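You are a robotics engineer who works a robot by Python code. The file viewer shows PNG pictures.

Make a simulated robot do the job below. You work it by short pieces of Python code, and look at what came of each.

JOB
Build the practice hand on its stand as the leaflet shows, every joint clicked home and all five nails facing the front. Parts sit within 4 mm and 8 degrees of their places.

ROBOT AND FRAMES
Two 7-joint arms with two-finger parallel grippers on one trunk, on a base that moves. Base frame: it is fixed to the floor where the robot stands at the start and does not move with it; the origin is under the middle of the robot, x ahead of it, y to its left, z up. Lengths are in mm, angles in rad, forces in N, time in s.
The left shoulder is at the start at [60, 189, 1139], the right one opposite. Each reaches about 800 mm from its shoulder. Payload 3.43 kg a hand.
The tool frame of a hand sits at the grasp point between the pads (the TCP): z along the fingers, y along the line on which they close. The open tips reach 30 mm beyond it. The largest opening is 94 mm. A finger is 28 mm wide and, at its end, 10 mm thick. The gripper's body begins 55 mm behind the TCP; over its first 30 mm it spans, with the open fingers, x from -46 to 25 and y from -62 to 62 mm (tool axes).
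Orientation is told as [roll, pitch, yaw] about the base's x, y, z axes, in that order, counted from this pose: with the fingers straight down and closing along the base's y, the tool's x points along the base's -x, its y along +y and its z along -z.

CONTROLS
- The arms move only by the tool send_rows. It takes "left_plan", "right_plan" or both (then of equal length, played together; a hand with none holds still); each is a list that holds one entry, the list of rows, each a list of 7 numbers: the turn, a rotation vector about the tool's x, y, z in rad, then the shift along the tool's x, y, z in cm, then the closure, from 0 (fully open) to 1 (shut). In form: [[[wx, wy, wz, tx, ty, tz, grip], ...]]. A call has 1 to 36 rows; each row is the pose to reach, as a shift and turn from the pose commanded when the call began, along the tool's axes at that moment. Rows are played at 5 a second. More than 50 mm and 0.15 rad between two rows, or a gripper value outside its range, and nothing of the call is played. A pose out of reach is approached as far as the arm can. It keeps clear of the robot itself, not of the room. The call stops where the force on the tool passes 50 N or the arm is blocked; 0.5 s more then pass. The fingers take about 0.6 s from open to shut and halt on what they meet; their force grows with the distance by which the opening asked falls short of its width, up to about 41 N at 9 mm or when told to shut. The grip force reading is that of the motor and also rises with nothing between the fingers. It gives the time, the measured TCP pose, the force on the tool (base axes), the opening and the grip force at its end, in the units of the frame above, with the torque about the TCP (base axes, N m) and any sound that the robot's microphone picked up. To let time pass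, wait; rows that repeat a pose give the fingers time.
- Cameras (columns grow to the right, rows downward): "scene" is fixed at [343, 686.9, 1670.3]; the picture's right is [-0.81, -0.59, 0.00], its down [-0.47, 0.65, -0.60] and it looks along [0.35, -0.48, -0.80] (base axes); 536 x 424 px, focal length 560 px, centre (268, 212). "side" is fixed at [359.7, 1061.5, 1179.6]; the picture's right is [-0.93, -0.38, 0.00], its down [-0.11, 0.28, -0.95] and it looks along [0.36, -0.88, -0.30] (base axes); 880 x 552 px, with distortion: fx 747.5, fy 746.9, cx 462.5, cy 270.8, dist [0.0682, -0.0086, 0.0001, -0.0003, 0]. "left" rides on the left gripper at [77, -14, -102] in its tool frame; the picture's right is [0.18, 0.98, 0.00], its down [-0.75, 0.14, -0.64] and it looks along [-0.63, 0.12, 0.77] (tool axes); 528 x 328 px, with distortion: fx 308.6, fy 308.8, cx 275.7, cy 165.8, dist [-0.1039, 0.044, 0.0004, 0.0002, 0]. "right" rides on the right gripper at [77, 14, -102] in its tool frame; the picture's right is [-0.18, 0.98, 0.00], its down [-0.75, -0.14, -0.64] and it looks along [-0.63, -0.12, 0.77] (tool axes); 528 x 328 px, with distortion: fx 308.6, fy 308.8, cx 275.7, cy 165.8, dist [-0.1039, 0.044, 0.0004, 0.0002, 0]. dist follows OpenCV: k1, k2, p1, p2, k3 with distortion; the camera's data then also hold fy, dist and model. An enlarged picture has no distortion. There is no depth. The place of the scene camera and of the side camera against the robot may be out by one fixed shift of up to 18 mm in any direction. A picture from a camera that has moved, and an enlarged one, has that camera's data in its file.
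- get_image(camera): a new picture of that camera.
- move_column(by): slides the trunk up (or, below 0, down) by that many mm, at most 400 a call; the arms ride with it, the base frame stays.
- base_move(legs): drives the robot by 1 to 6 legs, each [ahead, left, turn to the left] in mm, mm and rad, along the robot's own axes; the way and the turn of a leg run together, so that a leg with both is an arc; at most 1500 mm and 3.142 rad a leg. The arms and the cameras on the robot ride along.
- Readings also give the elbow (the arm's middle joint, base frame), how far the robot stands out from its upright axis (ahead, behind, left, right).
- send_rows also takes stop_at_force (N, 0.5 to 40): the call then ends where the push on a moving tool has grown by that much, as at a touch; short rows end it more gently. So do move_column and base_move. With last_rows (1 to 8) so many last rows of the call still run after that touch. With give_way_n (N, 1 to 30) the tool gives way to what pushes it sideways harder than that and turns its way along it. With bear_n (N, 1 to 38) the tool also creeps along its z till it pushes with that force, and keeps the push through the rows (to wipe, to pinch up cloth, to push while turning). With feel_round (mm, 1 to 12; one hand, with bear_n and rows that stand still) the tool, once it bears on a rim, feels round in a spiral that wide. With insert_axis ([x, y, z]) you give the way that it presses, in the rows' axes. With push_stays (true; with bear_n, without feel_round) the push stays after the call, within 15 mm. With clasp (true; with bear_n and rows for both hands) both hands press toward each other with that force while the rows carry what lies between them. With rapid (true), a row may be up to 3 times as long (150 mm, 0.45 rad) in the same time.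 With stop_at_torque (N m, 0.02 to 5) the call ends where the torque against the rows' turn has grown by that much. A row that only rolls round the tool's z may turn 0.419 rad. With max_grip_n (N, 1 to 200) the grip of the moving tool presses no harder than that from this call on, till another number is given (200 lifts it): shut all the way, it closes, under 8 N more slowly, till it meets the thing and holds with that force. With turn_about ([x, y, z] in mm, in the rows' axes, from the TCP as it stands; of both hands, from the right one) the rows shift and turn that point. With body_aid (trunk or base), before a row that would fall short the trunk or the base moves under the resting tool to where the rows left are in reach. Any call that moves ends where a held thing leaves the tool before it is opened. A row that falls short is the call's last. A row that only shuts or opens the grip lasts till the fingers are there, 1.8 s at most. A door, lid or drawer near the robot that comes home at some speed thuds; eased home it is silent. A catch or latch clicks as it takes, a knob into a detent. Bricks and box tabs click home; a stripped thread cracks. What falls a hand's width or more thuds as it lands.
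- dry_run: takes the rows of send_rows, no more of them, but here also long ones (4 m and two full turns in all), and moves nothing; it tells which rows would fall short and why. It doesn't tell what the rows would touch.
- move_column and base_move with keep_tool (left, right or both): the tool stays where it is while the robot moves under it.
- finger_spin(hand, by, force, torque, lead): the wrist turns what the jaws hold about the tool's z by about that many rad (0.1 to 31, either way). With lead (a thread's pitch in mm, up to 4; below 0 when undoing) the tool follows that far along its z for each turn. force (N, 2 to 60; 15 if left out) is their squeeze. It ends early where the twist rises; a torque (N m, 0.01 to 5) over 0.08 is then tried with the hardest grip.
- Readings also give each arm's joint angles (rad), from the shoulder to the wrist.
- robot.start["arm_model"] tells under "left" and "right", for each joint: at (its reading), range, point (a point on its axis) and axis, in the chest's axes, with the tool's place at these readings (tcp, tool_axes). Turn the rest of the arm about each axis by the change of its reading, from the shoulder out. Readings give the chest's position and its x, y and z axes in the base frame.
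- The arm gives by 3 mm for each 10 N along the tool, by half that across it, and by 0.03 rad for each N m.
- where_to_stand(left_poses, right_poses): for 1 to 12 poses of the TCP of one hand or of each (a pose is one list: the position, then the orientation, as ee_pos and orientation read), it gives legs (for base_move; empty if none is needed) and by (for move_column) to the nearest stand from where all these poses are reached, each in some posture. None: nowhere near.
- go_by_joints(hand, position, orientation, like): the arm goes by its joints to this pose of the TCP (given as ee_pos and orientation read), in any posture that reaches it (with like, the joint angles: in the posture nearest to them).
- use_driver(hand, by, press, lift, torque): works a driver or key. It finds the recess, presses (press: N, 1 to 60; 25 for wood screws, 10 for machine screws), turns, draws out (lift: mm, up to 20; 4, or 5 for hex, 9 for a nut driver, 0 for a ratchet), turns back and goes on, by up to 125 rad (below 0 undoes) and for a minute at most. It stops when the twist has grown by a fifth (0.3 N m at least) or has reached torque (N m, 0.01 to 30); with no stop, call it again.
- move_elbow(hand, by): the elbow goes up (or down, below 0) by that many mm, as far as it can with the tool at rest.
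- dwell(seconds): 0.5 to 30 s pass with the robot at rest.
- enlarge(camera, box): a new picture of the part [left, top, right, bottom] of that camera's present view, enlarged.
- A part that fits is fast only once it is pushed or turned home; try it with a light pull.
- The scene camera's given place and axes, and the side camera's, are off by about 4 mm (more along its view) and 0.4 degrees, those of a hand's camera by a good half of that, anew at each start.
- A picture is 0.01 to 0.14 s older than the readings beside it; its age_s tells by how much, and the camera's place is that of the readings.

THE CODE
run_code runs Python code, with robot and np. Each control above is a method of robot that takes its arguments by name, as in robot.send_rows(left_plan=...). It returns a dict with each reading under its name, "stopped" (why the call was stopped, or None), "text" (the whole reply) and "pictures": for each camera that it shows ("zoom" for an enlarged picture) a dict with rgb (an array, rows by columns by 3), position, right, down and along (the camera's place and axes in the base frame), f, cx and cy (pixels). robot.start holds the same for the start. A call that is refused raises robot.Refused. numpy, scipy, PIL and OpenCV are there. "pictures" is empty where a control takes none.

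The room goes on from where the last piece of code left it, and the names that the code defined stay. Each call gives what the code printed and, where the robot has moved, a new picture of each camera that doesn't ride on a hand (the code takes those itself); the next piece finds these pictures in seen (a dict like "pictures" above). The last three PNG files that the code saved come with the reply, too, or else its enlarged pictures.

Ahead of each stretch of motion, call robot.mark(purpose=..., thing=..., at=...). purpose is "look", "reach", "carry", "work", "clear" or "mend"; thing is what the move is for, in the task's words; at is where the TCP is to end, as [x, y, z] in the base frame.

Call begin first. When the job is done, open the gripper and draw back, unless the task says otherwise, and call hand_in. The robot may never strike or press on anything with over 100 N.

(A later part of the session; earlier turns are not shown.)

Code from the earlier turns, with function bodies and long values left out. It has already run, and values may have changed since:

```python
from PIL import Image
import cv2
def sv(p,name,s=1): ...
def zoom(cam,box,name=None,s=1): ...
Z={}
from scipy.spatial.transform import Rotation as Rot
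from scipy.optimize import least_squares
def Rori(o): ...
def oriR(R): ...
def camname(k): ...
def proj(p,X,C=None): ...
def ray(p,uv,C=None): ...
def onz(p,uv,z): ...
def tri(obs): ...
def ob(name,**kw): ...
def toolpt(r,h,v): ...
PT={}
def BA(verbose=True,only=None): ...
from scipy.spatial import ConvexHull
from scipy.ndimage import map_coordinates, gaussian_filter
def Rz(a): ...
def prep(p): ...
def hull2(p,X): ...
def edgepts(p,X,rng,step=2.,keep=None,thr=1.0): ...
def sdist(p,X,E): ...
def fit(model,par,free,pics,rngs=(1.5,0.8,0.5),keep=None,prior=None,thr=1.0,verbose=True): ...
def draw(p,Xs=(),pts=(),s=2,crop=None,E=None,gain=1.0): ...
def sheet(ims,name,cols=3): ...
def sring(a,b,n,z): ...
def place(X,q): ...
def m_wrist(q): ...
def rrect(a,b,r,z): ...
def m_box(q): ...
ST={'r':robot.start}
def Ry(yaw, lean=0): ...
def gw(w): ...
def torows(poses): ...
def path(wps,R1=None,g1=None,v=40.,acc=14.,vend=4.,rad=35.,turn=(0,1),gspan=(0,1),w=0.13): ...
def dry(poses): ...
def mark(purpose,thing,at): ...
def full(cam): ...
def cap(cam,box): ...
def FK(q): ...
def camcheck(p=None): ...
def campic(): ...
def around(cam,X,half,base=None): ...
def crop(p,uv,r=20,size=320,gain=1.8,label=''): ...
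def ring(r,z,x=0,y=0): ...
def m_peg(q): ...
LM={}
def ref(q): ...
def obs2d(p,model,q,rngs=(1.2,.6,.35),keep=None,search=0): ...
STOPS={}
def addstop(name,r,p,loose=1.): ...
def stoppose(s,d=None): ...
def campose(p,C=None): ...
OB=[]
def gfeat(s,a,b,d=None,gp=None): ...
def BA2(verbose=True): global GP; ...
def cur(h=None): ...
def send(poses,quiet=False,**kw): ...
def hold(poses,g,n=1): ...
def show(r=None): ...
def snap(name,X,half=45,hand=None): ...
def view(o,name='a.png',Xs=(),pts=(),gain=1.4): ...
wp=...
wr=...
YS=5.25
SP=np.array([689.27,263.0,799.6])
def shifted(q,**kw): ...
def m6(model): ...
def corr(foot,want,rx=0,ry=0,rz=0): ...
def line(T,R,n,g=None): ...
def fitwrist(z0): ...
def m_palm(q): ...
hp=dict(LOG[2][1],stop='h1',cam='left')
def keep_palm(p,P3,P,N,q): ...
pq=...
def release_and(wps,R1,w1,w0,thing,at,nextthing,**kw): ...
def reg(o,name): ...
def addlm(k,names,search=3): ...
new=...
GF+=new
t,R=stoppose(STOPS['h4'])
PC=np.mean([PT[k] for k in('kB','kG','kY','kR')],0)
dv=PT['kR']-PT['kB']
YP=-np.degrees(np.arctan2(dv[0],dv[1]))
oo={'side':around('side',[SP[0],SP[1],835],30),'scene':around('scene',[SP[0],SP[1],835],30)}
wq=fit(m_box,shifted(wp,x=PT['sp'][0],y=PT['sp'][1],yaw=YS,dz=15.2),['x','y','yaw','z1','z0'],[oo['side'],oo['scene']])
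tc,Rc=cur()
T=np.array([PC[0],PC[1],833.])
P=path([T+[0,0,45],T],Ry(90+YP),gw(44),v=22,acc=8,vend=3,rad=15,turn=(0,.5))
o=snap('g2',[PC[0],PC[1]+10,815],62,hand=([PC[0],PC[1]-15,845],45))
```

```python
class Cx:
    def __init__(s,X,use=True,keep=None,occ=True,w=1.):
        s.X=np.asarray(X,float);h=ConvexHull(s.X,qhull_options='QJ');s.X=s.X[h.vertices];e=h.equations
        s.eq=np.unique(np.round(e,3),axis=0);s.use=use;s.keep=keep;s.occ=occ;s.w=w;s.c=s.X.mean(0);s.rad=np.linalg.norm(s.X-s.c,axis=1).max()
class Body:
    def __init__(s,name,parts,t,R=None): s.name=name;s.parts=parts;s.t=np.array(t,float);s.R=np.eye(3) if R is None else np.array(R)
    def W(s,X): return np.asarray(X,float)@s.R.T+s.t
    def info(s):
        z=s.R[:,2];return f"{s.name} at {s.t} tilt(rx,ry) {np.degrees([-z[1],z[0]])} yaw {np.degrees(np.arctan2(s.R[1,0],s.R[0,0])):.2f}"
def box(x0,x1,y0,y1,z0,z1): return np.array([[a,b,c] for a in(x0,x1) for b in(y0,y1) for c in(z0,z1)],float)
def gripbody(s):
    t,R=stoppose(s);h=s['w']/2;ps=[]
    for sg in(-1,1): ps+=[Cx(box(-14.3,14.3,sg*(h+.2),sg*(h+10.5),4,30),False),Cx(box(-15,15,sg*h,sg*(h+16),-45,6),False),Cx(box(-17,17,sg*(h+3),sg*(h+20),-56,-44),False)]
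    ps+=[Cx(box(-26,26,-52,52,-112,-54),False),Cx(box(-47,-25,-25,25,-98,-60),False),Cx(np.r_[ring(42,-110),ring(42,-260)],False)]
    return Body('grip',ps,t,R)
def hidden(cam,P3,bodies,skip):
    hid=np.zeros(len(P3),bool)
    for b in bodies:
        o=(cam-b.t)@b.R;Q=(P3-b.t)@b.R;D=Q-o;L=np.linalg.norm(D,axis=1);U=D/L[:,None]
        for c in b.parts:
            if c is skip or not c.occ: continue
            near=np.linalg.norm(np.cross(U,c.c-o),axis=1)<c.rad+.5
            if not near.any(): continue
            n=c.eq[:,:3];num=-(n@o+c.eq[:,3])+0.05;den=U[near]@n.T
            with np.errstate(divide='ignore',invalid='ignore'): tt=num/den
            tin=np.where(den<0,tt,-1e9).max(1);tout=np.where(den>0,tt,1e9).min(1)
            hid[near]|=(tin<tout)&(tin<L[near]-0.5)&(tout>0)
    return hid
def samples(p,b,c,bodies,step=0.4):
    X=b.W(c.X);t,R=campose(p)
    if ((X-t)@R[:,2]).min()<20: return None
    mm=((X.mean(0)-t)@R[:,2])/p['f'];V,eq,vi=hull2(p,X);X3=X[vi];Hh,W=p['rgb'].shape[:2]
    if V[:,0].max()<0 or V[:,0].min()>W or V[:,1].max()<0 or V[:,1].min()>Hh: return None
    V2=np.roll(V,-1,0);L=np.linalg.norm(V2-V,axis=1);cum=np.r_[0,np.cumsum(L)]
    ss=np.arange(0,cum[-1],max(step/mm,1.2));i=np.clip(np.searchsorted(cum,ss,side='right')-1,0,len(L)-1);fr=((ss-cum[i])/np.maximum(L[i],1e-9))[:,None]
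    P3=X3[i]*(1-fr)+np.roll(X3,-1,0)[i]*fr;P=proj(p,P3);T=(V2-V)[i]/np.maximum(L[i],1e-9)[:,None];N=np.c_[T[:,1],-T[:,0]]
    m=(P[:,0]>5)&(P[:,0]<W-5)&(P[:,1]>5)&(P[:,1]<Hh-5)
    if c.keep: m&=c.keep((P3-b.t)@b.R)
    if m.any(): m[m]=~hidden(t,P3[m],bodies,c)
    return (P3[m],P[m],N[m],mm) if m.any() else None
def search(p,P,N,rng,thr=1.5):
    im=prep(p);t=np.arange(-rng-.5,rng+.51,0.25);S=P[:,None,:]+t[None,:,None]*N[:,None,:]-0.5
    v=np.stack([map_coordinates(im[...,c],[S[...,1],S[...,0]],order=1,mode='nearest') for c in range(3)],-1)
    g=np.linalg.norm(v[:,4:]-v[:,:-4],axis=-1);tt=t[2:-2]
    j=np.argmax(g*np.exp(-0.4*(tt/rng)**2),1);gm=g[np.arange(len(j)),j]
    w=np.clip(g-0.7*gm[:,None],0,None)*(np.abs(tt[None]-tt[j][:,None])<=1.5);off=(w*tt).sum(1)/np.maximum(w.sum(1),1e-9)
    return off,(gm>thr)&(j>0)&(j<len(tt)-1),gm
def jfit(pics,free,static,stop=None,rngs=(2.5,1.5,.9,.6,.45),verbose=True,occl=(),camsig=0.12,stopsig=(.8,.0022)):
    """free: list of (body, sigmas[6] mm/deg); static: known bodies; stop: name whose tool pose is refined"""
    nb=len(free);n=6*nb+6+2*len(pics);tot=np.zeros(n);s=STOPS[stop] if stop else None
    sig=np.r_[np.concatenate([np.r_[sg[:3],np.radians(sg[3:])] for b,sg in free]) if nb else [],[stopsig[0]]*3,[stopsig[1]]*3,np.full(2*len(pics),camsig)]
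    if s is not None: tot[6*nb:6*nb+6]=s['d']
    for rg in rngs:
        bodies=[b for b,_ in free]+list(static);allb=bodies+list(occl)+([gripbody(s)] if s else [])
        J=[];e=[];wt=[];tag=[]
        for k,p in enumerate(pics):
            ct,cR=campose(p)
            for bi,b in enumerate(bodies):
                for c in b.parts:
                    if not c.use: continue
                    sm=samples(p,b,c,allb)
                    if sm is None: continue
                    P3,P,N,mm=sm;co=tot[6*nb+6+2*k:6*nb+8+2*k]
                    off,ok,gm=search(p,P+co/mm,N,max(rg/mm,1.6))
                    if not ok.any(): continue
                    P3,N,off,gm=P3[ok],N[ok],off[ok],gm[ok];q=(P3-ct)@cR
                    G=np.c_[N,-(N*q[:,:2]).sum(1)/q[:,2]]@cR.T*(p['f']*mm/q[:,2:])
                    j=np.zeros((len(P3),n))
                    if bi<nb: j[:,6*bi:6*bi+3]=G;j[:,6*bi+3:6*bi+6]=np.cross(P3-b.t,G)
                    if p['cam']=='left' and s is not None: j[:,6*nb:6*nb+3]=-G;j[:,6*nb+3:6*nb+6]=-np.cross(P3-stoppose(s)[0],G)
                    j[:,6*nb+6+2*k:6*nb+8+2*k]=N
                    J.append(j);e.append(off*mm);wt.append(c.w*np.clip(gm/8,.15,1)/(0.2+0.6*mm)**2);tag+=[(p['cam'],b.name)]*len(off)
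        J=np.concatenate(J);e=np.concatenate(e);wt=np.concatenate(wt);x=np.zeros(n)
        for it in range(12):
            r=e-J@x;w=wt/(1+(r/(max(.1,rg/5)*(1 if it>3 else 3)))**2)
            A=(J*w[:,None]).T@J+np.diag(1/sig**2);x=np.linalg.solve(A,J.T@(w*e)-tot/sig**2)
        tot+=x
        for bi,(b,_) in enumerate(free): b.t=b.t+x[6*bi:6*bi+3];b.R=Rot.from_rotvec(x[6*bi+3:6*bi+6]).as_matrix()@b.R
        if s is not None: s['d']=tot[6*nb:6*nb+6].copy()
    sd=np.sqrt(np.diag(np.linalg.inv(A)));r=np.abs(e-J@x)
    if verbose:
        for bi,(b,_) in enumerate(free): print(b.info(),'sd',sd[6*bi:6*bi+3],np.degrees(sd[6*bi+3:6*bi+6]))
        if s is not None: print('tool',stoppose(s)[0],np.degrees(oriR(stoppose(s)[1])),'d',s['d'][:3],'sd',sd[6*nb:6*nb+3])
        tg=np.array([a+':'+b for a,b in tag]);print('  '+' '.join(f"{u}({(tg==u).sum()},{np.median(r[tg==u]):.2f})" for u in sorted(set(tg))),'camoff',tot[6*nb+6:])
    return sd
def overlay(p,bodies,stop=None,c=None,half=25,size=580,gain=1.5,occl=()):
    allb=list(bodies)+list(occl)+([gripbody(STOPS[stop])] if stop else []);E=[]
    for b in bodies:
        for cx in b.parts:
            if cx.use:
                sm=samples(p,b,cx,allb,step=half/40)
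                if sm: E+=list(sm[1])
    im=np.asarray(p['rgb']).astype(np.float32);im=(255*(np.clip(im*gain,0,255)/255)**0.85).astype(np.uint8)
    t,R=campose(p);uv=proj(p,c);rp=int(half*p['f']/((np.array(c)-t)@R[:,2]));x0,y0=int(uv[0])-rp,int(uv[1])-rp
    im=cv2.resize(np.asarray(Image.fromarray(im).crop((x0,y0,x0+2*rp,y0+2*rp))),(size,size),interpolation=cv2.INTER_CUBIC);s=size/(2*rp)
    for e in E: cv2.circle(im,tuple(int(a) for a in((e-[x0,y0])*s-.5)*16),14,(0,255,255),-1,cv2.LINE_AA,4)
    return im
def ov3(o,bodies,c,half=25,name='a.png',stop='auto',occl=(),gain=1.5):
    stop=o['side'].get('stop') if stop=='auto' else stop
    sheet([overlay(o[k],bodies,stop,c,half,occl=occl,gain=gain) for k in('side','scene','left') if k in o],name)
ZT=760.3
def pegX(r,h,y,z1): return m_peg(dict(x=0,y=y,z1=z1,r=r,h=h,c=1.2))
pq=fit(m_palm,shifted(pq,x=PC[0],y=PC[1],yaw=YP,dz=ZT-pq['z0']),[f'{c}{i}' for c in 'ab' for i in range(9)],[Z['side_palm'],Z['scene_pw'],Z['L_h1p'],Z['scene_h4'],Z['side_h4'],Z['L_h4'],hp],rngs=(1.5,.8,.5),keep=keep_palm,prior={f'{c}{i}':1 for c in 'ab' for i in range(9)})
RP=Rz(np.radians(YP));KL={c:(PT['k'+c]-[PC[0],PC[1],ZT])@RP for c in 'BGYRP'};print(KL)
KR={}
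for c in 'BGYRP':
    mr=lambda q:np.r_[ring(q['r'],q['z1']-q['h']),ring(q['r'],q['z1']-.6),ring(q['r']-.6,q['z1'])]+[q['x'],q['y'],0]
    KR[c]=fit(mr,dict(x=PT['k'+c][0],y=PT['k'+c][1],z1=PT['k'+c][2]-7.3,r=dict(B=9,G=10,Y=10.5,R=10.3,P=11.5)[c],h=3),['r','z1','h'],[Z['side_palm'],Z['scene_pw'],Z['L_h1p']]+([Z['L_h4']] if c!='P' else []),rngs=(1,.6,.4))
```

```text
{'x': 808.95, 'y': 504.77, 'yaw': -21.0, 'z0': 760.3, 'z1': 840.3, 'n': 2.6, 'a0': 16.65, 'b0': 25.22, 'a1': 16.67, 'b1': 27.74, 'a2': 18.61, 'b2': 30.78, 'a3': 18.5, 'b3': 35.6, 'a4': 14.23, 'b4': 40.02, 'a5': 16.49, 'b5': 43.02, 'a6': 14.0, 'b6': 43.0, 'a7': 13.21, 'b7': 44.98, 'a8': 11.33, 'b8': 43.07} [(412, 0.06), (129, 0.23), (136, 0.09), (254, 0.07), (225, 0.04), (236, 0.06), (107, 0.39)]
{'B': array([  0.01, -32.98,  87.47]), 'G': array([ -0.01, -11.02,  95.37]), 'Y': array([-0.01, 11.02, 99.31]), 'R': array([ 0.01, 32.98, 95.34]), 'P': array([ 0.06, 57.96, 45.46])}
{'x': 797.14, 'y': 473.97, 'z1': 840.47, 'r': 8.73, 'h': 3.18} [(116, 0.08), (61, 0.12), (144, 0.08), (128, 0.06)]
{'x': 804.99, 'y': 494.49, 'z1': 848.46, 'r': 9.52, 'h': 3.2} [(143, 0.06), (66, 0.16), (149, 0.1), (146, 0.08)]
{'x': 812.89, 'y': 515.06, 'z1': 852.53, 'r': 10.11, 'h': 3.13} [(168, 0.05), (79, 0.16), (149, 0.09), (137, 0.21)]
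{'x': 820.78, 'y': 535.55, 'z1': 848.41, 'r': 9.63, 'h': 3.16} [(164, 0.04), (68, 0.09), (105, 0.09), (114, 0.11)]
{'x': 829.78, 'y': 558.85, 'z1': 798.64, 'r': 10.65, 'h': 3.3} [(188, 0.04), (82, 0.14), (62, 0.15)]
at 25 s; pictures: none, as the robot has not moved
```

```python
def knuck(c): 
    k=KR[c];z=KL[c][2]-7.2;return np.r_[ring(k['r'],z-3.15),ring(k['r'],z-.6),ring(k['r']-.6,z)]+[0,KL[c][1],0]
def palmparts():
    X=m_palm(dict(pq,x=0,y=0,yaw=0,z0=0))
    ps=[Cx(X,keep=lambda l:(l[:,2]<62)&~((l[:,1]>15)&(l[:,2]<36))&~((l[:,1]>20)&(l[:,2]>56)),occ=False,w=.25)]
    ps+=[Cx(X[X[:,2]<71]*[.93,.97,1],False)]
    ps+=[Cx(pegX(4,7.2,KL[c][1],KL[c][2])) for c in 'BGYRP']+[Cx(knuck(c),w=.5) for c in 'BGYRP']
    ps+=[Cx(np.r_[ring(KR[c]['r']-.2,KL[c][2]-10.3,0,KL[c][1]),ring(KR[c]['r'],60 if c!='P' else 27,0,KL[c][1])],False) for c in 'BGYRP']
    ps+=[Cx(np.r_[ring(11,27,0,58),ring(12,8,0,22),ring(12,32,0,35),ring(11,12,0,40)],False)]
    return ps
palm=Body('palm',palmparts(),[PC[0],PC[1],ZT],RP)
jfit([o['side'],o['scene'],o['left']],[(palm,[2,2,1,2,2,3])],[],'g2')
ov3(o,[palm],palm.W([0,8,55]),60)
t,R=stoppose(STOPS['g2']);print('palm in tool',R.T@(palm.t-t),np.degrees(Rot.from_matrix(Ry(90).T@R@R.T@Ry(90)@ (Ry(90)@R.T@palm.R)).as_rotvec()))
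```

```text
palm at [809.58 504.41 760.3 ] tilt(rx,ry) [0.03 0.16] yaw -21.29 sd [0.14 0.13 0.17] [0.06 0.05 0.05]
tool [808.76 502.14 831.17] [ 0.19  0.36 68.99] d [0.08 0.39 0.77] sd [0.19 0.19 0.25]
  left:palm(632,0.08) scene:palm(717,0.06) side:palm(884,0.06) camoff [ 0.02 -0.   -0.02 -0.02  0.   -0.02]
palm in tool [-2.85 -0.18 70.86] [ 0.33 -0.03 -0.28]
at 25 s; pictures: a.png
```

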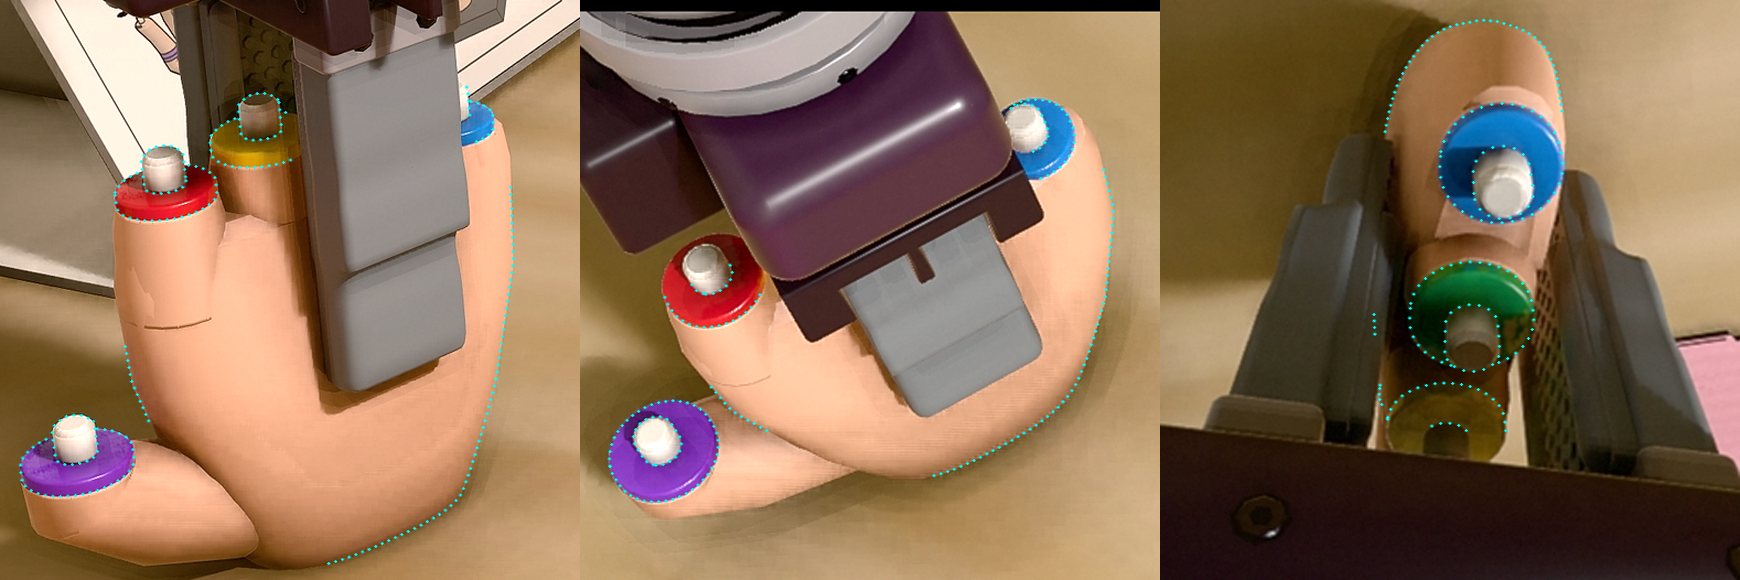

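```python
def intool(b,stop):
    t,R=stoppose(STOPS[stop]);return R.T@(b.t-t),R.T@b.R
def toolfor(G,pos,Rb):
    R=Rb@G[1].T;return np.array(pos)-R@G[0],R
def attach(b,G,stop):
    t,R=stoppose(STOPS[stop]);b.t=t+R@G[0];b.R=R@G[1]
def blend(stop,k=.5):
    t,R=stoppose(STOPS[stop]);tc,Rc=cur()
    print('err',t-tc,np.degrees(Rot.from_matrix(R@Rc.T).as_rotvec()))
    ST['cmd']=(tc+k*(t-tc),Rot.from_rotvec(k*Rot.from_matrix(R@Rc.T).as_rotvec()).as_matrix()@Rc)
G=intool(palm,'g2');blend('g2',.3)
WP=np.array([wq['x'],wq['y'],wq['z1']]);RS=Rz(np.radians(YS))
wrist=Body('wrist',[Cx(m_box(dict(wq,x=0,y=0,yaw=0))),Cx(m_wrist(dict(wr,x=0,y=0,yaw=0,z0=775.6,z1=831.7)),w=.3)],[WP[0],WP[1],0],RS)
T,R=toolfor(G,WP+[0,0,5],RS);t0=cur()[0]
mark('carry','palm',T-[0,0,22])
send(path([t0+[0,0,125],T+[0,0,30],T],R,1.0,v=34,acc=10,vend=3,rad=[75,27],turn=(.12,.85)))
o=snap('h5',WP+[0,8,40],70,hand=(WP+[0,-12,55],55))
attach(palm,G,'h5')
jfit([o['side'],o['scene'],o['left']],[(palm,[2,2,2,1,1,1])],[wrist],'h5')
ov3(o,[palm,wrist],palm.W([0,8,35]),75)
print('palm in tool',intool(palm,'h5')[0],G[0]);blend('h5',0)
```

```text
err [-0.19 -2.62 -1.83] [-0.27  0.3  -0.01]
t 28.8 pos [688.4, 261.0, 927.0] ori [ 0.    0.92 95.57] F [-0.6, 0.7, -0.4]  T [-0.01, 0.0, -0.01] w 30.4 gf 41.0 stop None
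    cmd [689.64 260.58 927.41] [ 0.03  0.33 95.53]
palm at [688.2  262.79 856.79] tilt(rx,ry) [-0.46  0.12] yaw 5.22 sd [0.1  0.15 0.09] [0.06 0.05 0.07]
tool [688.41 261.02 927.6 ] [ 0.17  0.82 95.55] d [ 0.47 -0.73  0.8 ] sd [0.15 0.17 0.21]
  left:palm(630,0.09) left:wrist(159,0.13) scene:palm(600,0.08) scene:wrist(205,0.21) side:palm(704,0.07) side:wrist(235,0.09) camoff [-0.03 -0.03  0.09 -0.05  0.01  0.01]
palm in tool [-2.8  -0.18 70.77] [-2.85 -0.18 70.86]
err [-1.23  0.44  0.19] [-0.5   0.1   0.01]
at 29 s; pictures: scene, side, a.png
```

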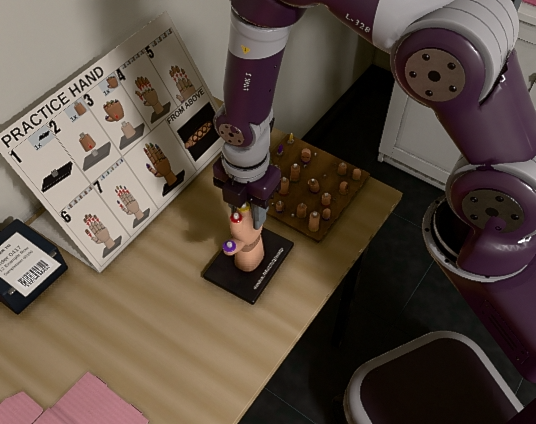

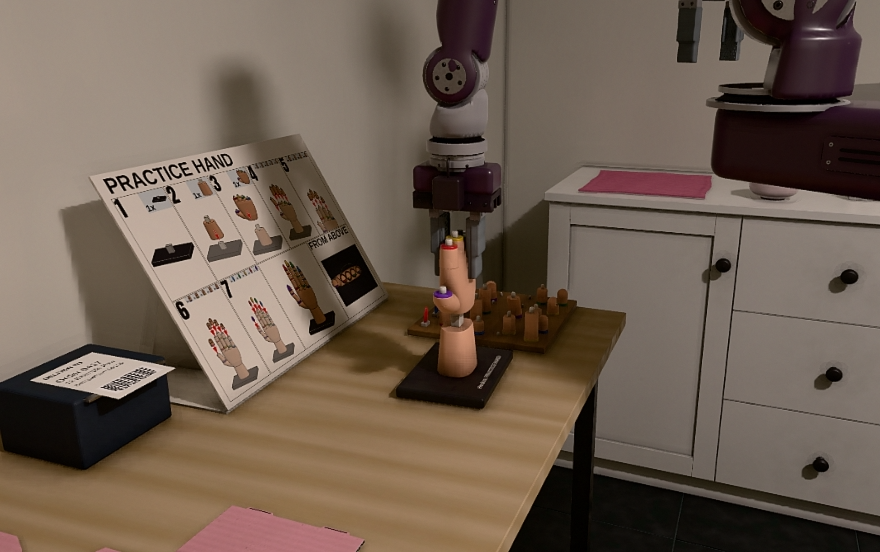

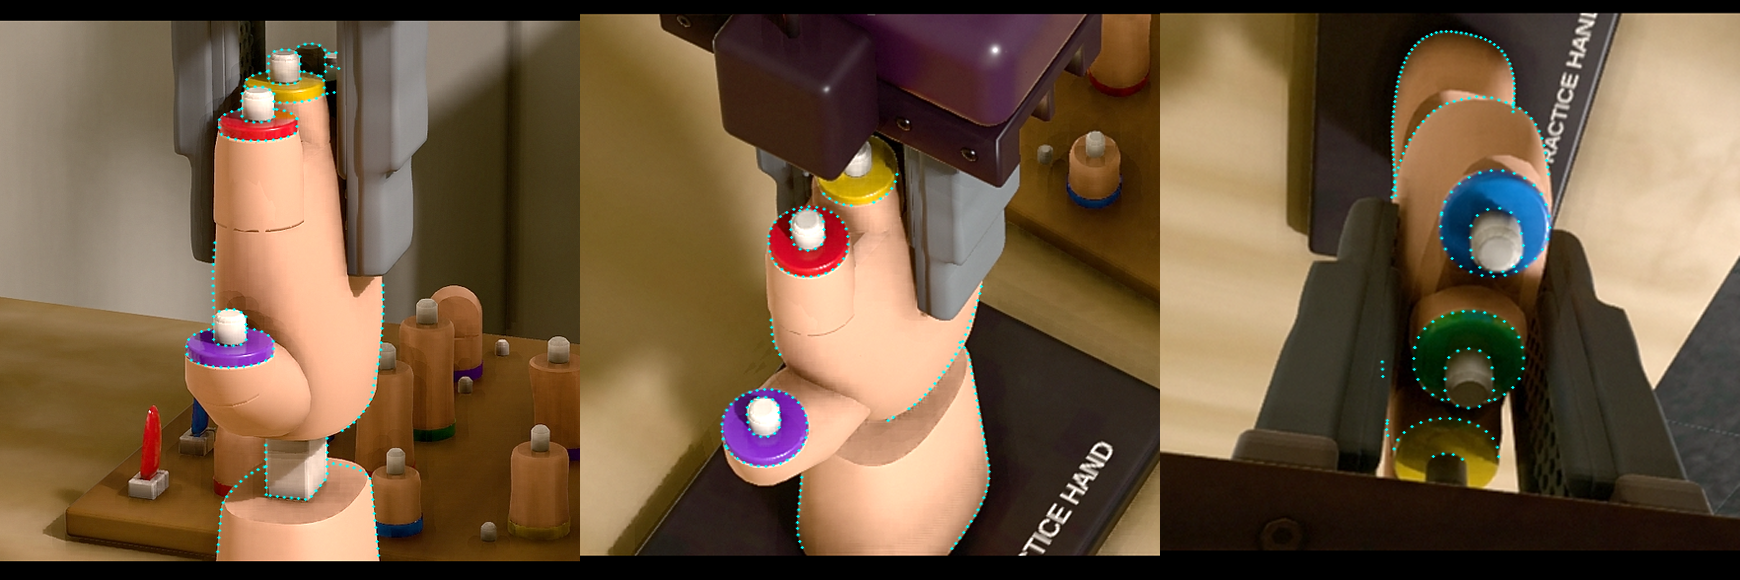

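```python
def corrb(b,pos,Rb,k=1.,foot=(0,0,0)):
    t,R=cur();Q=Rot.from_rotvec(k*Rot.from_matrix(Rb@b.R.T).as_rotvec()).as_matrix()
    return np.array(pos)+Q@(t-b.W(foot)),Q@R
T,R=corrb(palm,WP+[0,0,1.5],RS,.8)
send(line(T,R,2))
o=snap('h6',WP+[0,8,40],70,hand=(WP+[0,-12,55],55))
attach(palm,G,'h6')
jfit([o['side'],o['scene'],o['left']],[(palm,[2,2,2,1,1,1])],[wrist],'h6')
ov3(o,[palm,wrist],palm.W([0,8,35]),75);blend('h6',0);print(WP)
```

```text
t 29.7 pos [689.0, 259.4, 922.7] ori [-0.06  0.23 95.51] F [0.3, 0.5, 0.6]  T [-0.03, -0.03, 0.01] w 30.4 gf 41.0 stop None
    cmd [690.88 260.36 923.65] [-0.1  -0.03 95.56]
palm at [689.76 263.16 853.04] tilt(rx,ry) [0.24 0.15] yaw 5.16 sd [0.1  0.15 0.09] [0.06 0.05 0.07]
tool [689.99 260.47 923.87] [ 0.11  0.11 95.49] d [1.12 0.29 0.6 ] sd [0.15 0.17 0.21]
  left:palm(618,0.08) left:wrist(153,0.12) scene:palm(605,0.07) scene:wrist(200,0.22) side:palm(703,0.07) side:wrist(210,0.08) camoff [-0.02 -0.03  0.09 -0.03  0.03 -0.01]
err [-0.88  0.11  0.22] [-0.16  0.2  -0.07]
[689.55 263.03 851.54]
at 30 s; pictures: scene, side, a.png
```

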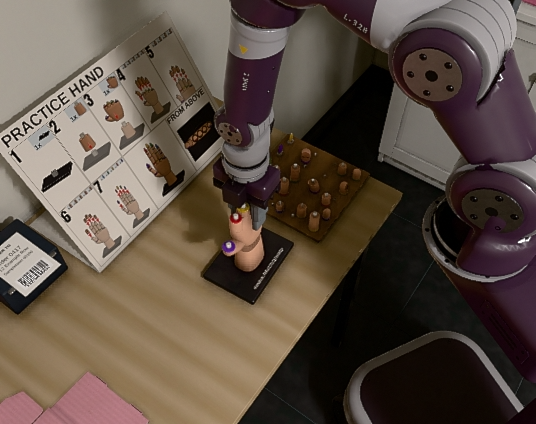

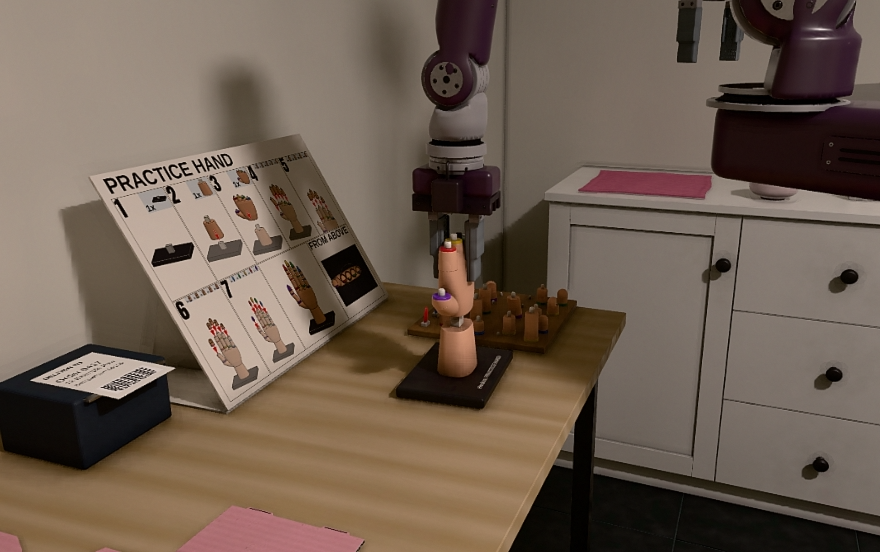

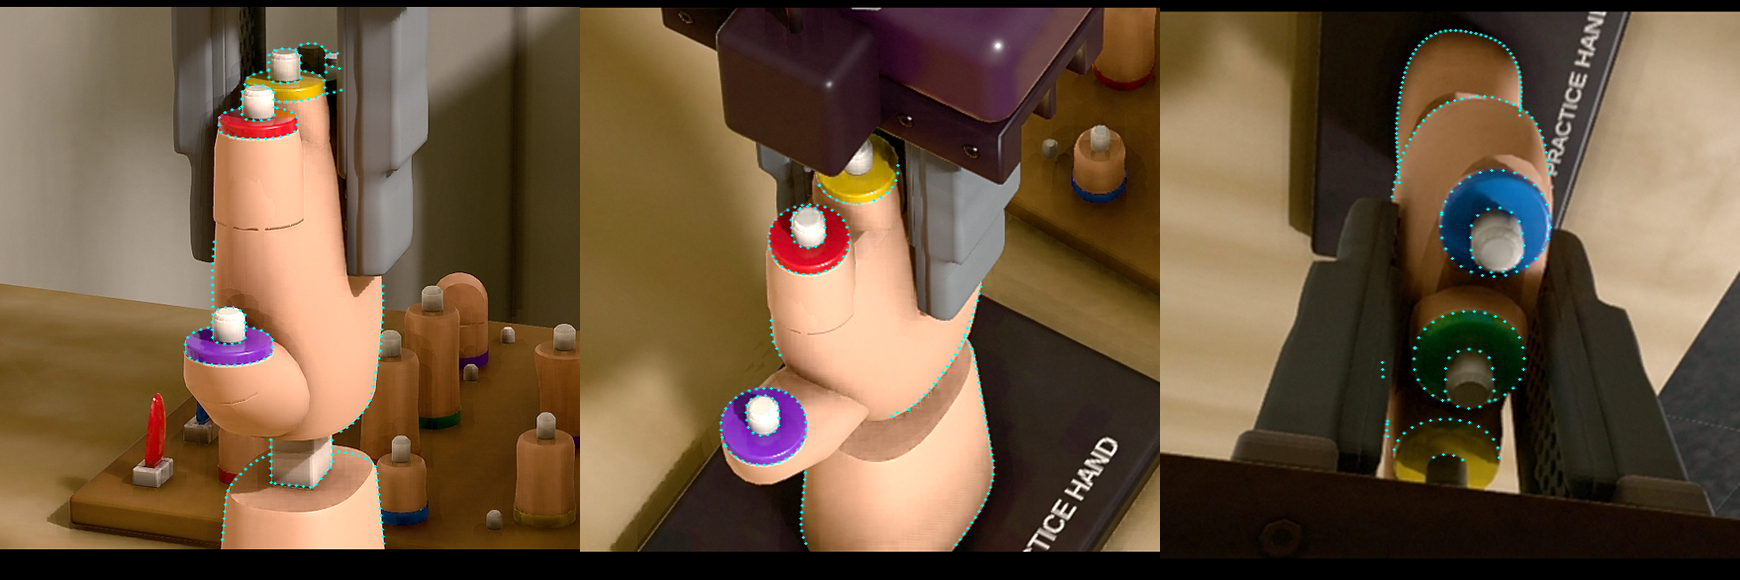

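```python
def heard(r): return [l for l in r['text'].split('\n') if l.startswith('heard')]
def seat(thing,depth,lat=(0,0),press=6.,pull=1.3,stopf=8,k=3.3):
    """slide down by depth with a low force stop, press home, then pull lightly"""
    t,R=cur();g=ST['g'];t1=t+[lat[0],lat[1],0];mark('work',thing,t1-[0,0,depth])
    n=max(int(np.ceil((depth-1)/4)),1);ds=[0.6]+list(np.linspace(0.6,depth+.3,n+1)[1:])
    r=send([(t1-[0,0,d],R,g) for d in ds],stop_at_force=stopf);snap_=heard(r)
    if r['stopped']: print('STOPPED on the way in');return False
    t2=cur()[0];f0=r['left_wrist_force'][2]
    r=send([(t2-[0,0,d],R,g) for d in np.linspace(0,press,4)[1:]],stop_at_force=32);snap_+=heard(r)
    if r['stopped'] or not snap_: print('no snap');return False
    return tug(pull,k)
def tug(pull=1.3,k=3.3):
    t3,R=cur();g=ST['g'];f=ST['r']['left_wrist_force'][2];up=f/k+pull+0.6
    r=send([(t3+[0,0,d],R,g) for d in(up*.6,up,up)])
    ok=r['left_wrist_force'][2]<-2.0;print('pull',r['left_wrist_force'][2],'holds' if ok else 'unclear');return ok
ok=seat('palm',palm.t[2]-833.6,lat=(-.15,-.1))
o=snap('i2',WP+[0,8,30],70,hand=(WP+[0,-12,45],55))
attach(palm,G,'i2')
jfit([o['side'],o['scene'],o['left']],[(palm,[2,2,2,1,1,1])],[wrist],'i2')
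ov3(o,[palm,wrist],palm.W([0,8,35]),75);blend('i2',0)
```

```text
t 31.2 pos [689.2, 259.9, 905.1] ori [-0.06  0.23 95.51] F [0.4, -0.8, 1.1]  T [0.01, 0.0, -0.03] w 30.4 gf 41.4 stop None
    cmd [690.73 260.26 903.91] [-0.1  -0.03 95.56]
t 32.0 pos [689.1, 259.9, 904.6] ori [-0.23  0.11 95.51] F [-1.2, -0.7, 16.7]  T [0.01, 0.09, -0.03] w 30.4 gf 41.0 stop None
    ['heard: snap']
    cmd [690.73 260.26 897.91] [-0.1  -0.03 95.56]
t 32.7 pos [689.2, 260.0, 904.6] ori [-0.17  0.23 95.51] F [-1.0, -1.1, -2.0]  T [0.02, -0.11, 0.03] w 30.4 gf 41.2 stop None
    cmd [690.73 260.26 904.87] [-0.1  -0.03 95.56]
pull -2.0 unclear
palm at [689.53 263.17 833.64] tilt(rx,ry) [0.02 0.02] yaw 5.16 sd [0.11 0.15 0.14] [0.06 0.06 0.07]
tool [689.63 260.59 904.53] [-0.05  0.18 95.53] d [ 0.09 -0.    0.08] sd [0.15 0.17 0.24]
  left:palm(605,0.08) left:wrist(147,0.08) scene:palm(599,0.09) scene:wrist(187,0.18) side:palm(712,0.07) side:wrist(133,0.07) camoff [-0.01  0.01  0.12  0.    0.    0.  ]
err [-1.09  0.34 -0.34] [-0.21  0.03 -0.03]
at 33 s; pictures: scene, side, a.png
```

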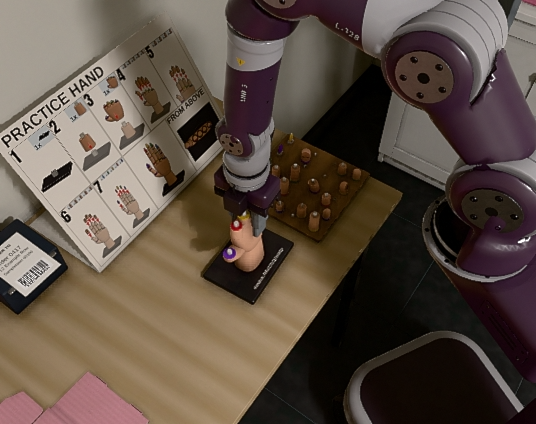

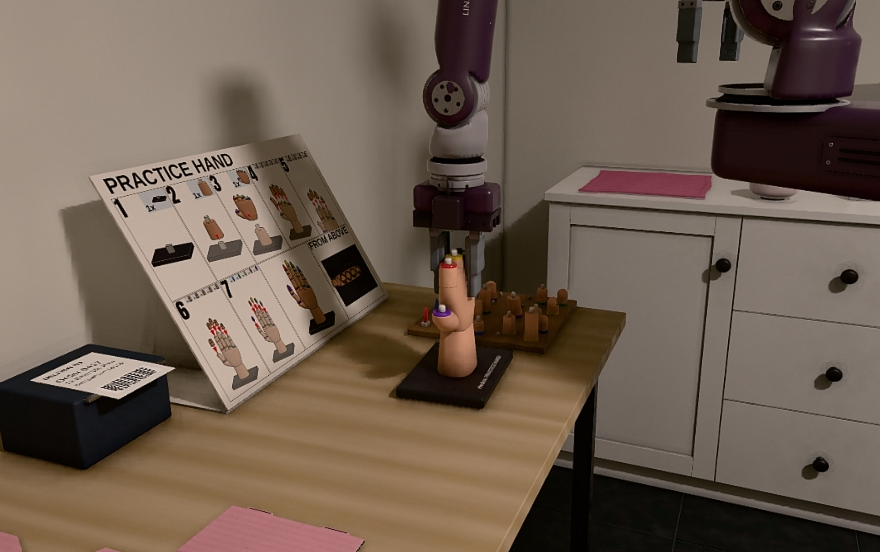

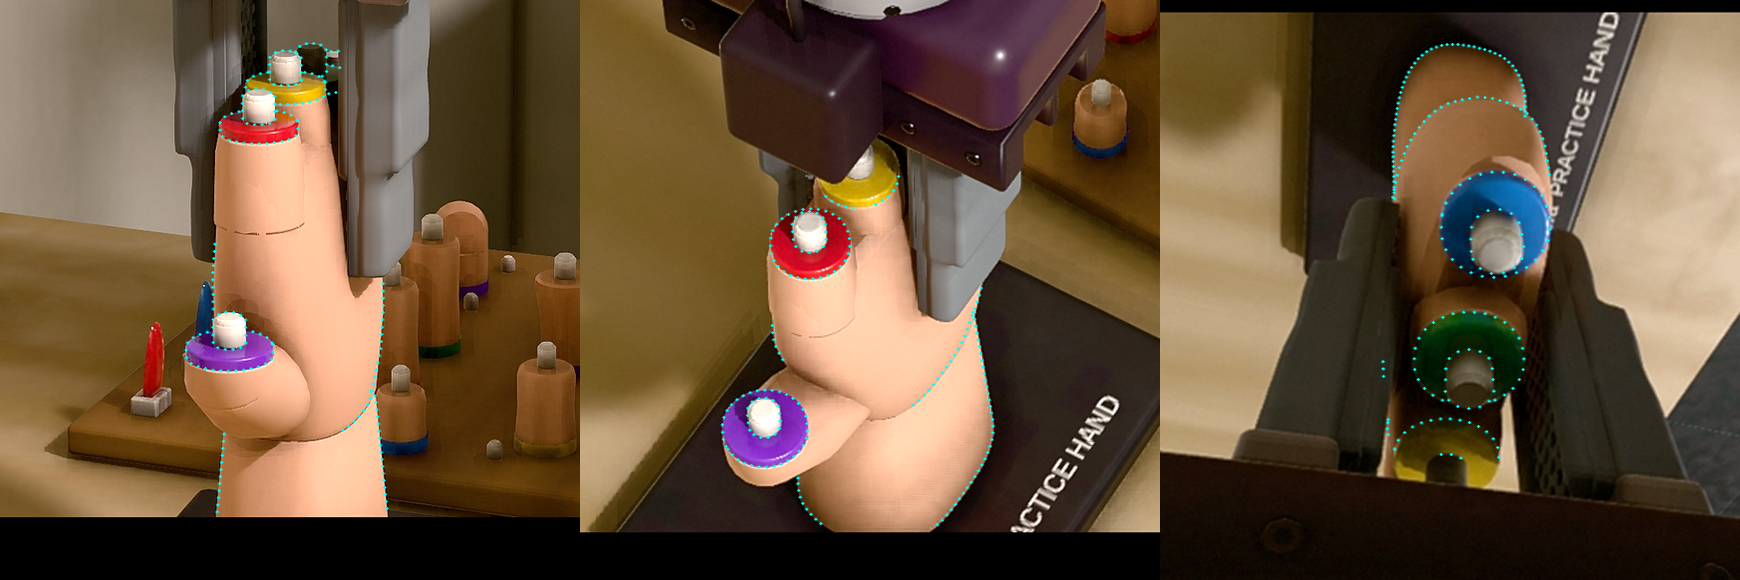

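```python
t,R=cur();send([(t+[0,0,1.],R,1.)]*2)
def unroll(p,c,z0,z1,half=16,res=.1):
    t,R=campose(p);d=np.array([c[0],c[1],0])-[t[0],t[1],0];d/=np.linalg.norm(d);a=np.array([d[1],-d[0],0])
    u=np.arange(-half,half,res);z=np.arange(z1,z0,-res)
    X=np.array([c[0],c[1],0])+u[None,:,None]*a+z[:,None,None]*np.array([0,0,1.]);uv=proj(p,X).astype(np.float32)-.5
    return cv2.remap(np.asarray(p['rgb']).astype(np.uint8),uv[...,0],uv[...,1],cv2.INTER_CUBIC)
ims=[]
for n,k in [('pB','side_trayL'),('pG','side_trayL'),('pY','side_trayR'),('pR','side_trayL'),('pP','side_trayR'),('mB','side_trayL'),('mG','side_trayR'),('mY','side_trayR'),('mR','side_trayR')]:
    im=unroll(Z[k],PT[n],765,822);im=np.clip(im*1.7,0,255).astype(np.uint8)
    for x in(60,160,260): im[::4,x]=(0,255,255)
    for z in range(770,822,10): im[int((822-z)*10),::4]=(0,255,255)
    cv2.putText(im,n,(4,14),0,.5,(255,255,0),1);ims.append(im);print(n,PT[n])
sheet(ims,'a.png',5)
```

```text
t 33.2 pos [689.2, 260.0, 904.7] ori [-0.11  0.29 95.57] F [0.3, -1.6, -7.2]  T [-0.04, -0.08, 0.0] w 30.4 gf 41.4 stop None
    cmd [690.73 260.26 905.87] [-0.1  -0.03 95.56]
pB [765.41  71.03 807.81]
pG [730.92  52.37 816.74]
pY [632.96 131.07 819.32]
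pR [729.84  93.26 814.69]
pP [682.74  61.85 812.59]
mB [710.44 134.48 796.73]
mG [661.19 -19.29 802.59]
mY [669.4  119.37 804.54]
mR [645.92  67.22 800.64]
at 33 s; pictures: scene, side, a.png
```

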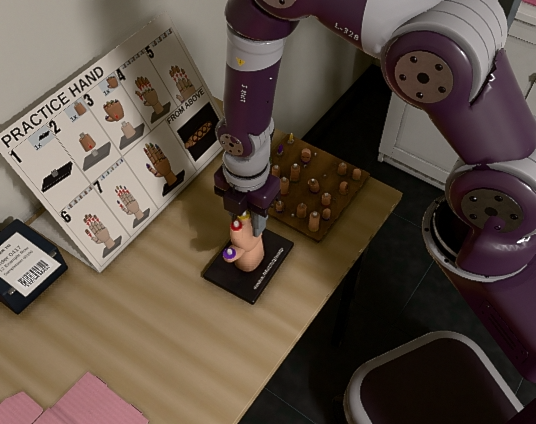

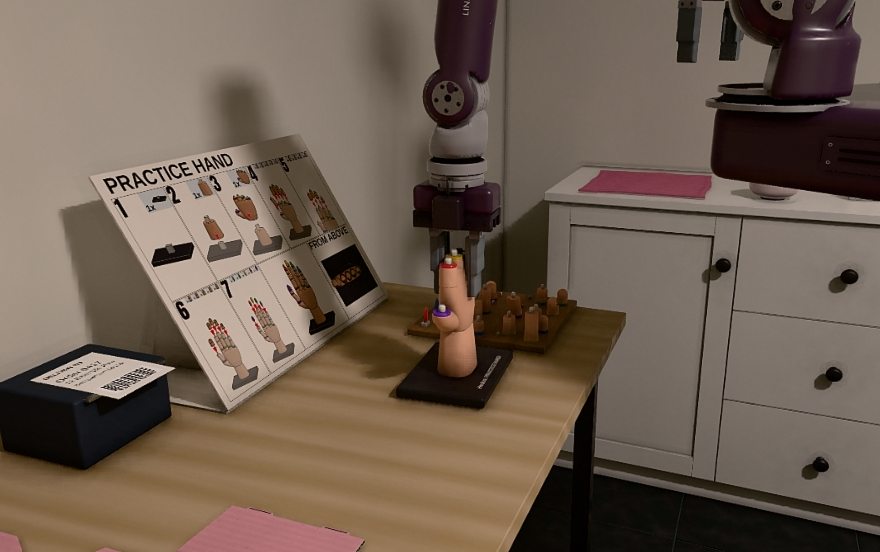

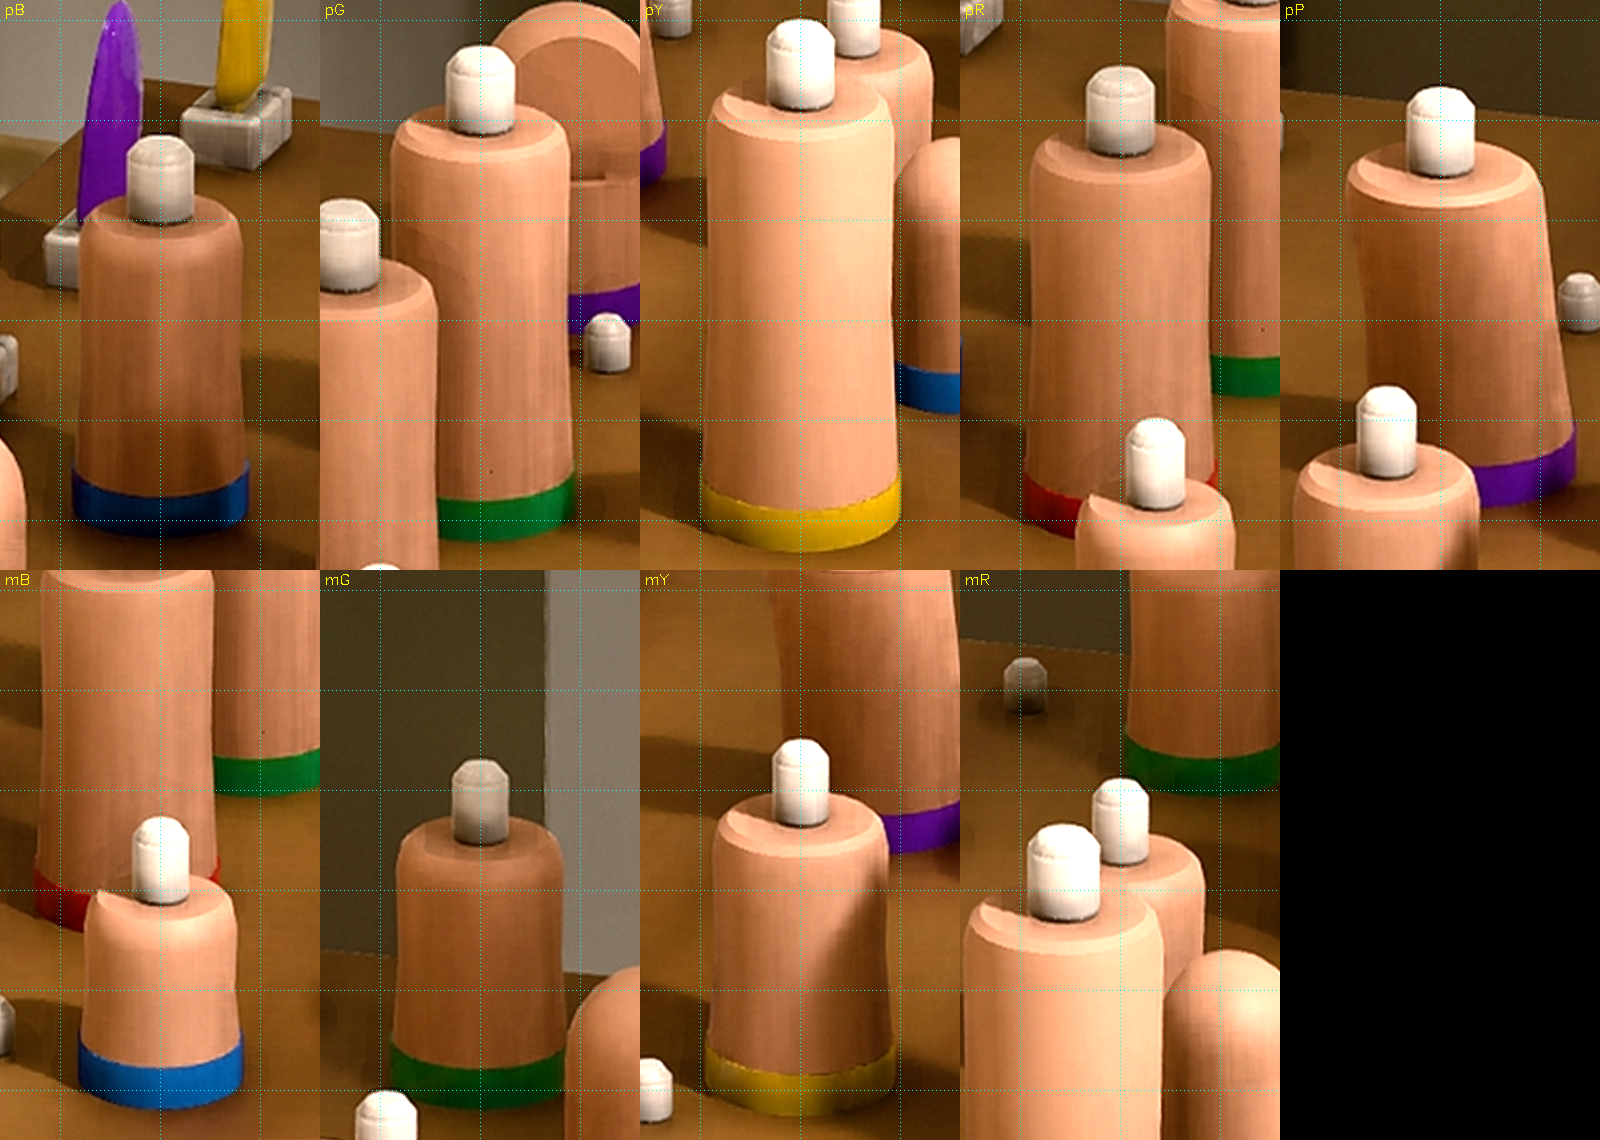

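```python
def segparts(q):
    L=q['L'];lean=q.get('lean',0.);zm=L*.5
    f=lambda z:lean*float(np.interp(z,[0,4,zm,L-3.5,L],[0,q.get('f0',0),q.get('fm',.5),q.get('f1',.9),1]))
    rg=lambda r,z:ring(r,z,0,f(z))
    return [(np.r_[ring(q['rb'],0),ring(q['rb'],q['hb'])],True,None,1.),
      (np.r_[rg(q['r0'],q['hb']),rg(q['rm'],zm)],True,lambda l:(l[:,2]>4.3)&(l[:,2]<zm-.2),.6),
      (np.r_[rg(q['rm'],zm),rg(q['r1'],L-3.5),rg(q['r1']-q['c1'],L-1.2),rg(q['r1']-q['c2'],L)],True,lambda l:l[:,2]>zm+.2,.6),
      (pegX(q['rp'],q['hp'],lean,L+q['hp']),True,None,1.)]
def tipparts(q):
    r,L,zl,dc=q['r'],q['L'],q['zl'],q['dc'];zc=L-q['hd']
    prof=[(r,zl),(r,max(zc,zl+.1))]+[(max(r*np.cos(a),.05),max(zc,zl+.1)+(L-max(zc,zl+.1))*np.sin(a)) for a in np.linspace(0,np.pi/2,10)[1:]]
    U=[]
    for rr,z in prof:
        a0=np.arccos(np.clip(-dc/rr,-1,1));a=np.linspace(-a0,a0,27);U.append(np.c_[rr*np.cos(a),rr*np.sin(a),np.full(27,z)])
    U=np.concatenate(U)
    return [(np.r_[ring(q['rb'],0),ring(q['rb'],q['hb'])],True,None,1.),
      (np.r_[ring(q['r0'],q['hb']),ring(r,zl)],True,lambda l:(l[:,2]>4.3)&((l[:,2]<zl-.2)|(l[:,0]<-dc)),.7),
      (U,True,lambda l:(l[:,2]>zl+.2),1.)]
def mkbody(name,builder,q):
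    b=Body(name,[Cx(X,u,k,w=w) for X,u,k,w in builder(q)],[q['x'],q['y'],q['z']],Rz(np.radians(q.get('yaw',0))));b.q=q;b.builder=builder;return b
def sfit(b,free,pics,others,rngs=(1.5,.8,.5),prior={},verbose=True,stop=None):
    q=dict(b.q);q0=dict(q);builder=b.builder
    for rg in rngs:
        b=mkbody(b.name,builder,q);obs=[]
        for p in pics:
            allb=[b]+list(others)+([gripbody(STOPS[p['stop']])] if 'stop' in p else [])
            for i,c in enumerate(b.parts):
                if not c.use: continue
                sm=samples(p,b,c,allb)
                if sm is None: continue
                P3,P,N,mm=sm;off,ok,gm=search(p,P,N,max(rg/mm,1.6))
                if ok.sum(): obs.append((p,i,(P+off[:,None]*N)[ok],mm,np.sqrt(np.clip(gm[ok]/8,.15,1))*.3/(.2+.6*mm)))
        base=np.array([q[k] for k in free])
        def res(x):
            w=dict(q);w.update(zip(free,base+x));ps=builder(w);R=Rz(np.radians(w.get('yaw',0)));t=[w['x'],w['y'],w['z']]
            return np.concatenate([sdist(p,ps[i][0]@R.T+t,E)*mm*wt for p,i,E,mm,wt in obs]+[[(w[k]-q0[k])/prior.get(k,3.)*.15 for k in free]])
        o_=least_squares(res,np.zeros(len(free)),loss='cauchy',f_scale=max(.1,rg/5),max_nfev=12);q.update(zip(free,base+o_.x))
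    if verbose: print(b.name,{k:round(float(q[k]),2) for k in free},'n',len(o_.fun),'med',round(float(np.median(np.abs(o_.fun))),3))
    return mkbody(b.name,builder,q)
ZTR=771.3;B={}
for n,rb in dict(pB=8.7,pG=9.6,pY=10.1,pR=9.6,pP=10.6,mB=8.2,mG=9,mY=9.5,mR=9).items():
    q=dict(x=PT[n][0],y=PT[n][1],z=ZTR,L=PT[n][2]-7.4-ZTR,rb=rb,hb=4,r0=rb-.2,rm=rb-.8,r1=rb-.7,c1=.3,c2=1.4,rp=3.42 if n[0]=='p' else 2.83,hp=7.4)
    B[n]=mkbody(n,segparts,q)
c=onz(Z['scene_tray'],np.array([773,548])/2.4,ZTR+2);dl=PT['pP'][:2]-c[:2];print('thumb foot',c,dl)
B['pP']=mkbody('pP',segparts,dict(B['pP'].q,x=c[0],y=c[1],lean=np.linalg.norm(dl),yaw=-np.degrees(np.arctan2(dl[0],dl[1])),f0=.05,fm=.5,f1=.9))
for n,uv,rb,yw,L in [('tR',(292,577),8.5,150,25),('tB',(876,798),7.6,110,23),('tY',(1032,570),9,0,26),('tG',(1142,447),8.5,100,25),('tP',(694,286),10,-70,29)]:
    c=onz(Z['scene_tray'],np.array(uv)/2.4,ZTR+1);print(n,c)
    B[n]=mkbody(n,tipparts,dict(x=c[0],y=c[1],z=ZTR,yaw=yw,rb=rb,hb=4,r0=rb-.3,r=rb-.3,L=L,hd=rb,zl=L-13,dc=3.5))
oth=lambda n:[b for k,b in B.items() if k!=n]
TP=[Z[k] for k in('side_trayL','side_trayR','scene_tray','L_nails')]
for n in [k for k in B if k[0]!='t']:
    fr=['x','y','z','L','rb','r0','rm','r1','c1','c2']+(['lean','yaw','f0','fm','f1'] if n=='pP' else [])
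    B[n]=sfit(B[n],fr,TP+([Z['R_tray']] if n=='pP' else []),oth(n),prior=dict(z=.3,c1=.2,c2=.3,yaw=20,f0=.2,fm=.2,f1=.2),rngs=(2,1,.6,.4) if n=='pP' else (1,.6,.4))
sheet([overlay(Z['side_trayL'],B.values(),None,[730,60,790],60,850),overlay(Z['side_trayR'],B.values(),None,[660,60,790],60,850),overlay(Z['scene_tray'],B.values(),None,[700,50,780],110,850),overlay(Z['R_tray'],B.values(),None,[660,0,780],60,850)],'a.png',2)
```

```text
thumb foot [682.27  52.37 773.3 ] [0.47 9.48]
tR [766.56 123.11 772.3 ]
tB [625.65  97.72 772.3 ]
tY [631.39  22.36 772.3 ]
tG [629.8  -24.07 772.3 ]
tP [741.73  -4.66 772.3 ]
pB {'x': 765.42, 'y': 71.02, 'z': 771.44, 'L': 29.03, 'rb': 8.73, 'r0': 8.66, 'rm': 7.91, 'r1': 8.34, 'c1': 0.43, 'c2': 1.33} n 621 med 0.047
pG {'x': 730.97, 'y': 52.34, 'z': 771.4, 'L': 37.97, 'rb': 9.38, 'r0': 9.35, 'rm': 8.72, 'r1': 9.06, 'c1': 0.38, 'c2': 1.43} n 823 med 0.034
pY {'x': 632.81, 'y': 131.72, 'z': 771.29, 'L': 40.92, 'rb': 10.08, 'r0': 9.87, 'rm': 9.19, 'r1': 9.44, 'c1': 0.4, 'c2': 1.44} n 562 med 0.031
pR {'x': 729.86, 'y': 93.35, 'z': 771.38, 'L': 36.0, 'rb': 9.55, 'r0': 9.48, 'rm': 8.82, 'r1': 9.12, 'c1': 0.29, 'c2': 1.4} n 594 med 0.029
pP {'x': 681.9, 'y': 52.0, 'z': 771.54, 'L': 33.79, 'rb': 9.75, 'r0': 10.25, 'rm': 9.56, 'r1': 9.79, 'c1': 0.19, 'c2': 1.32, 'lean': 10.11, 'yaw': -4.35, 'f0': 0.14, 'fm': 0.46, 'f1': 0.84} n 771 med 0.05
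mB {'x': 710.43, 'y': 134.5, 'z': 771.44, 'L': 17.96, 'rb': 8.23, 'r0': 8.01, 'rm': 7.44, 'r1': 7.7, 'c1': 0.32, 'c2': 1.2} n 510 med 0.034
mG {'x': 661.23, 'y': -19.25, 'z': 771.3, 'L': 23.96, 'rb': 8.9, 'r0': 8.87, 'rm': 8.18, 'r1': 8.4, 'c1': 0.25, 'c2': 1.28} n 388 med 0.042
mY {'x': 669.36, 'y': 119.58, 'z': 771.35, 'L': 25.92, 'rb': 9.49, 'r0': 9.23, 'rm': 8.56, 'r1': 8.87, 'c1': 0.38, 'c2': 1.37} n 709 med 0.043
mR {'x': 645.95, 'y': 67.25, 'z': 771.19, 'L': 22.13, 'rb': 8.81, 'r0': 8.89, 'rm': 8.25, 'r1': 8.57, 'c1': 0.28, 'c2': 1.33} n 244 med 0.035
at 33 s; pictures: a.png
```

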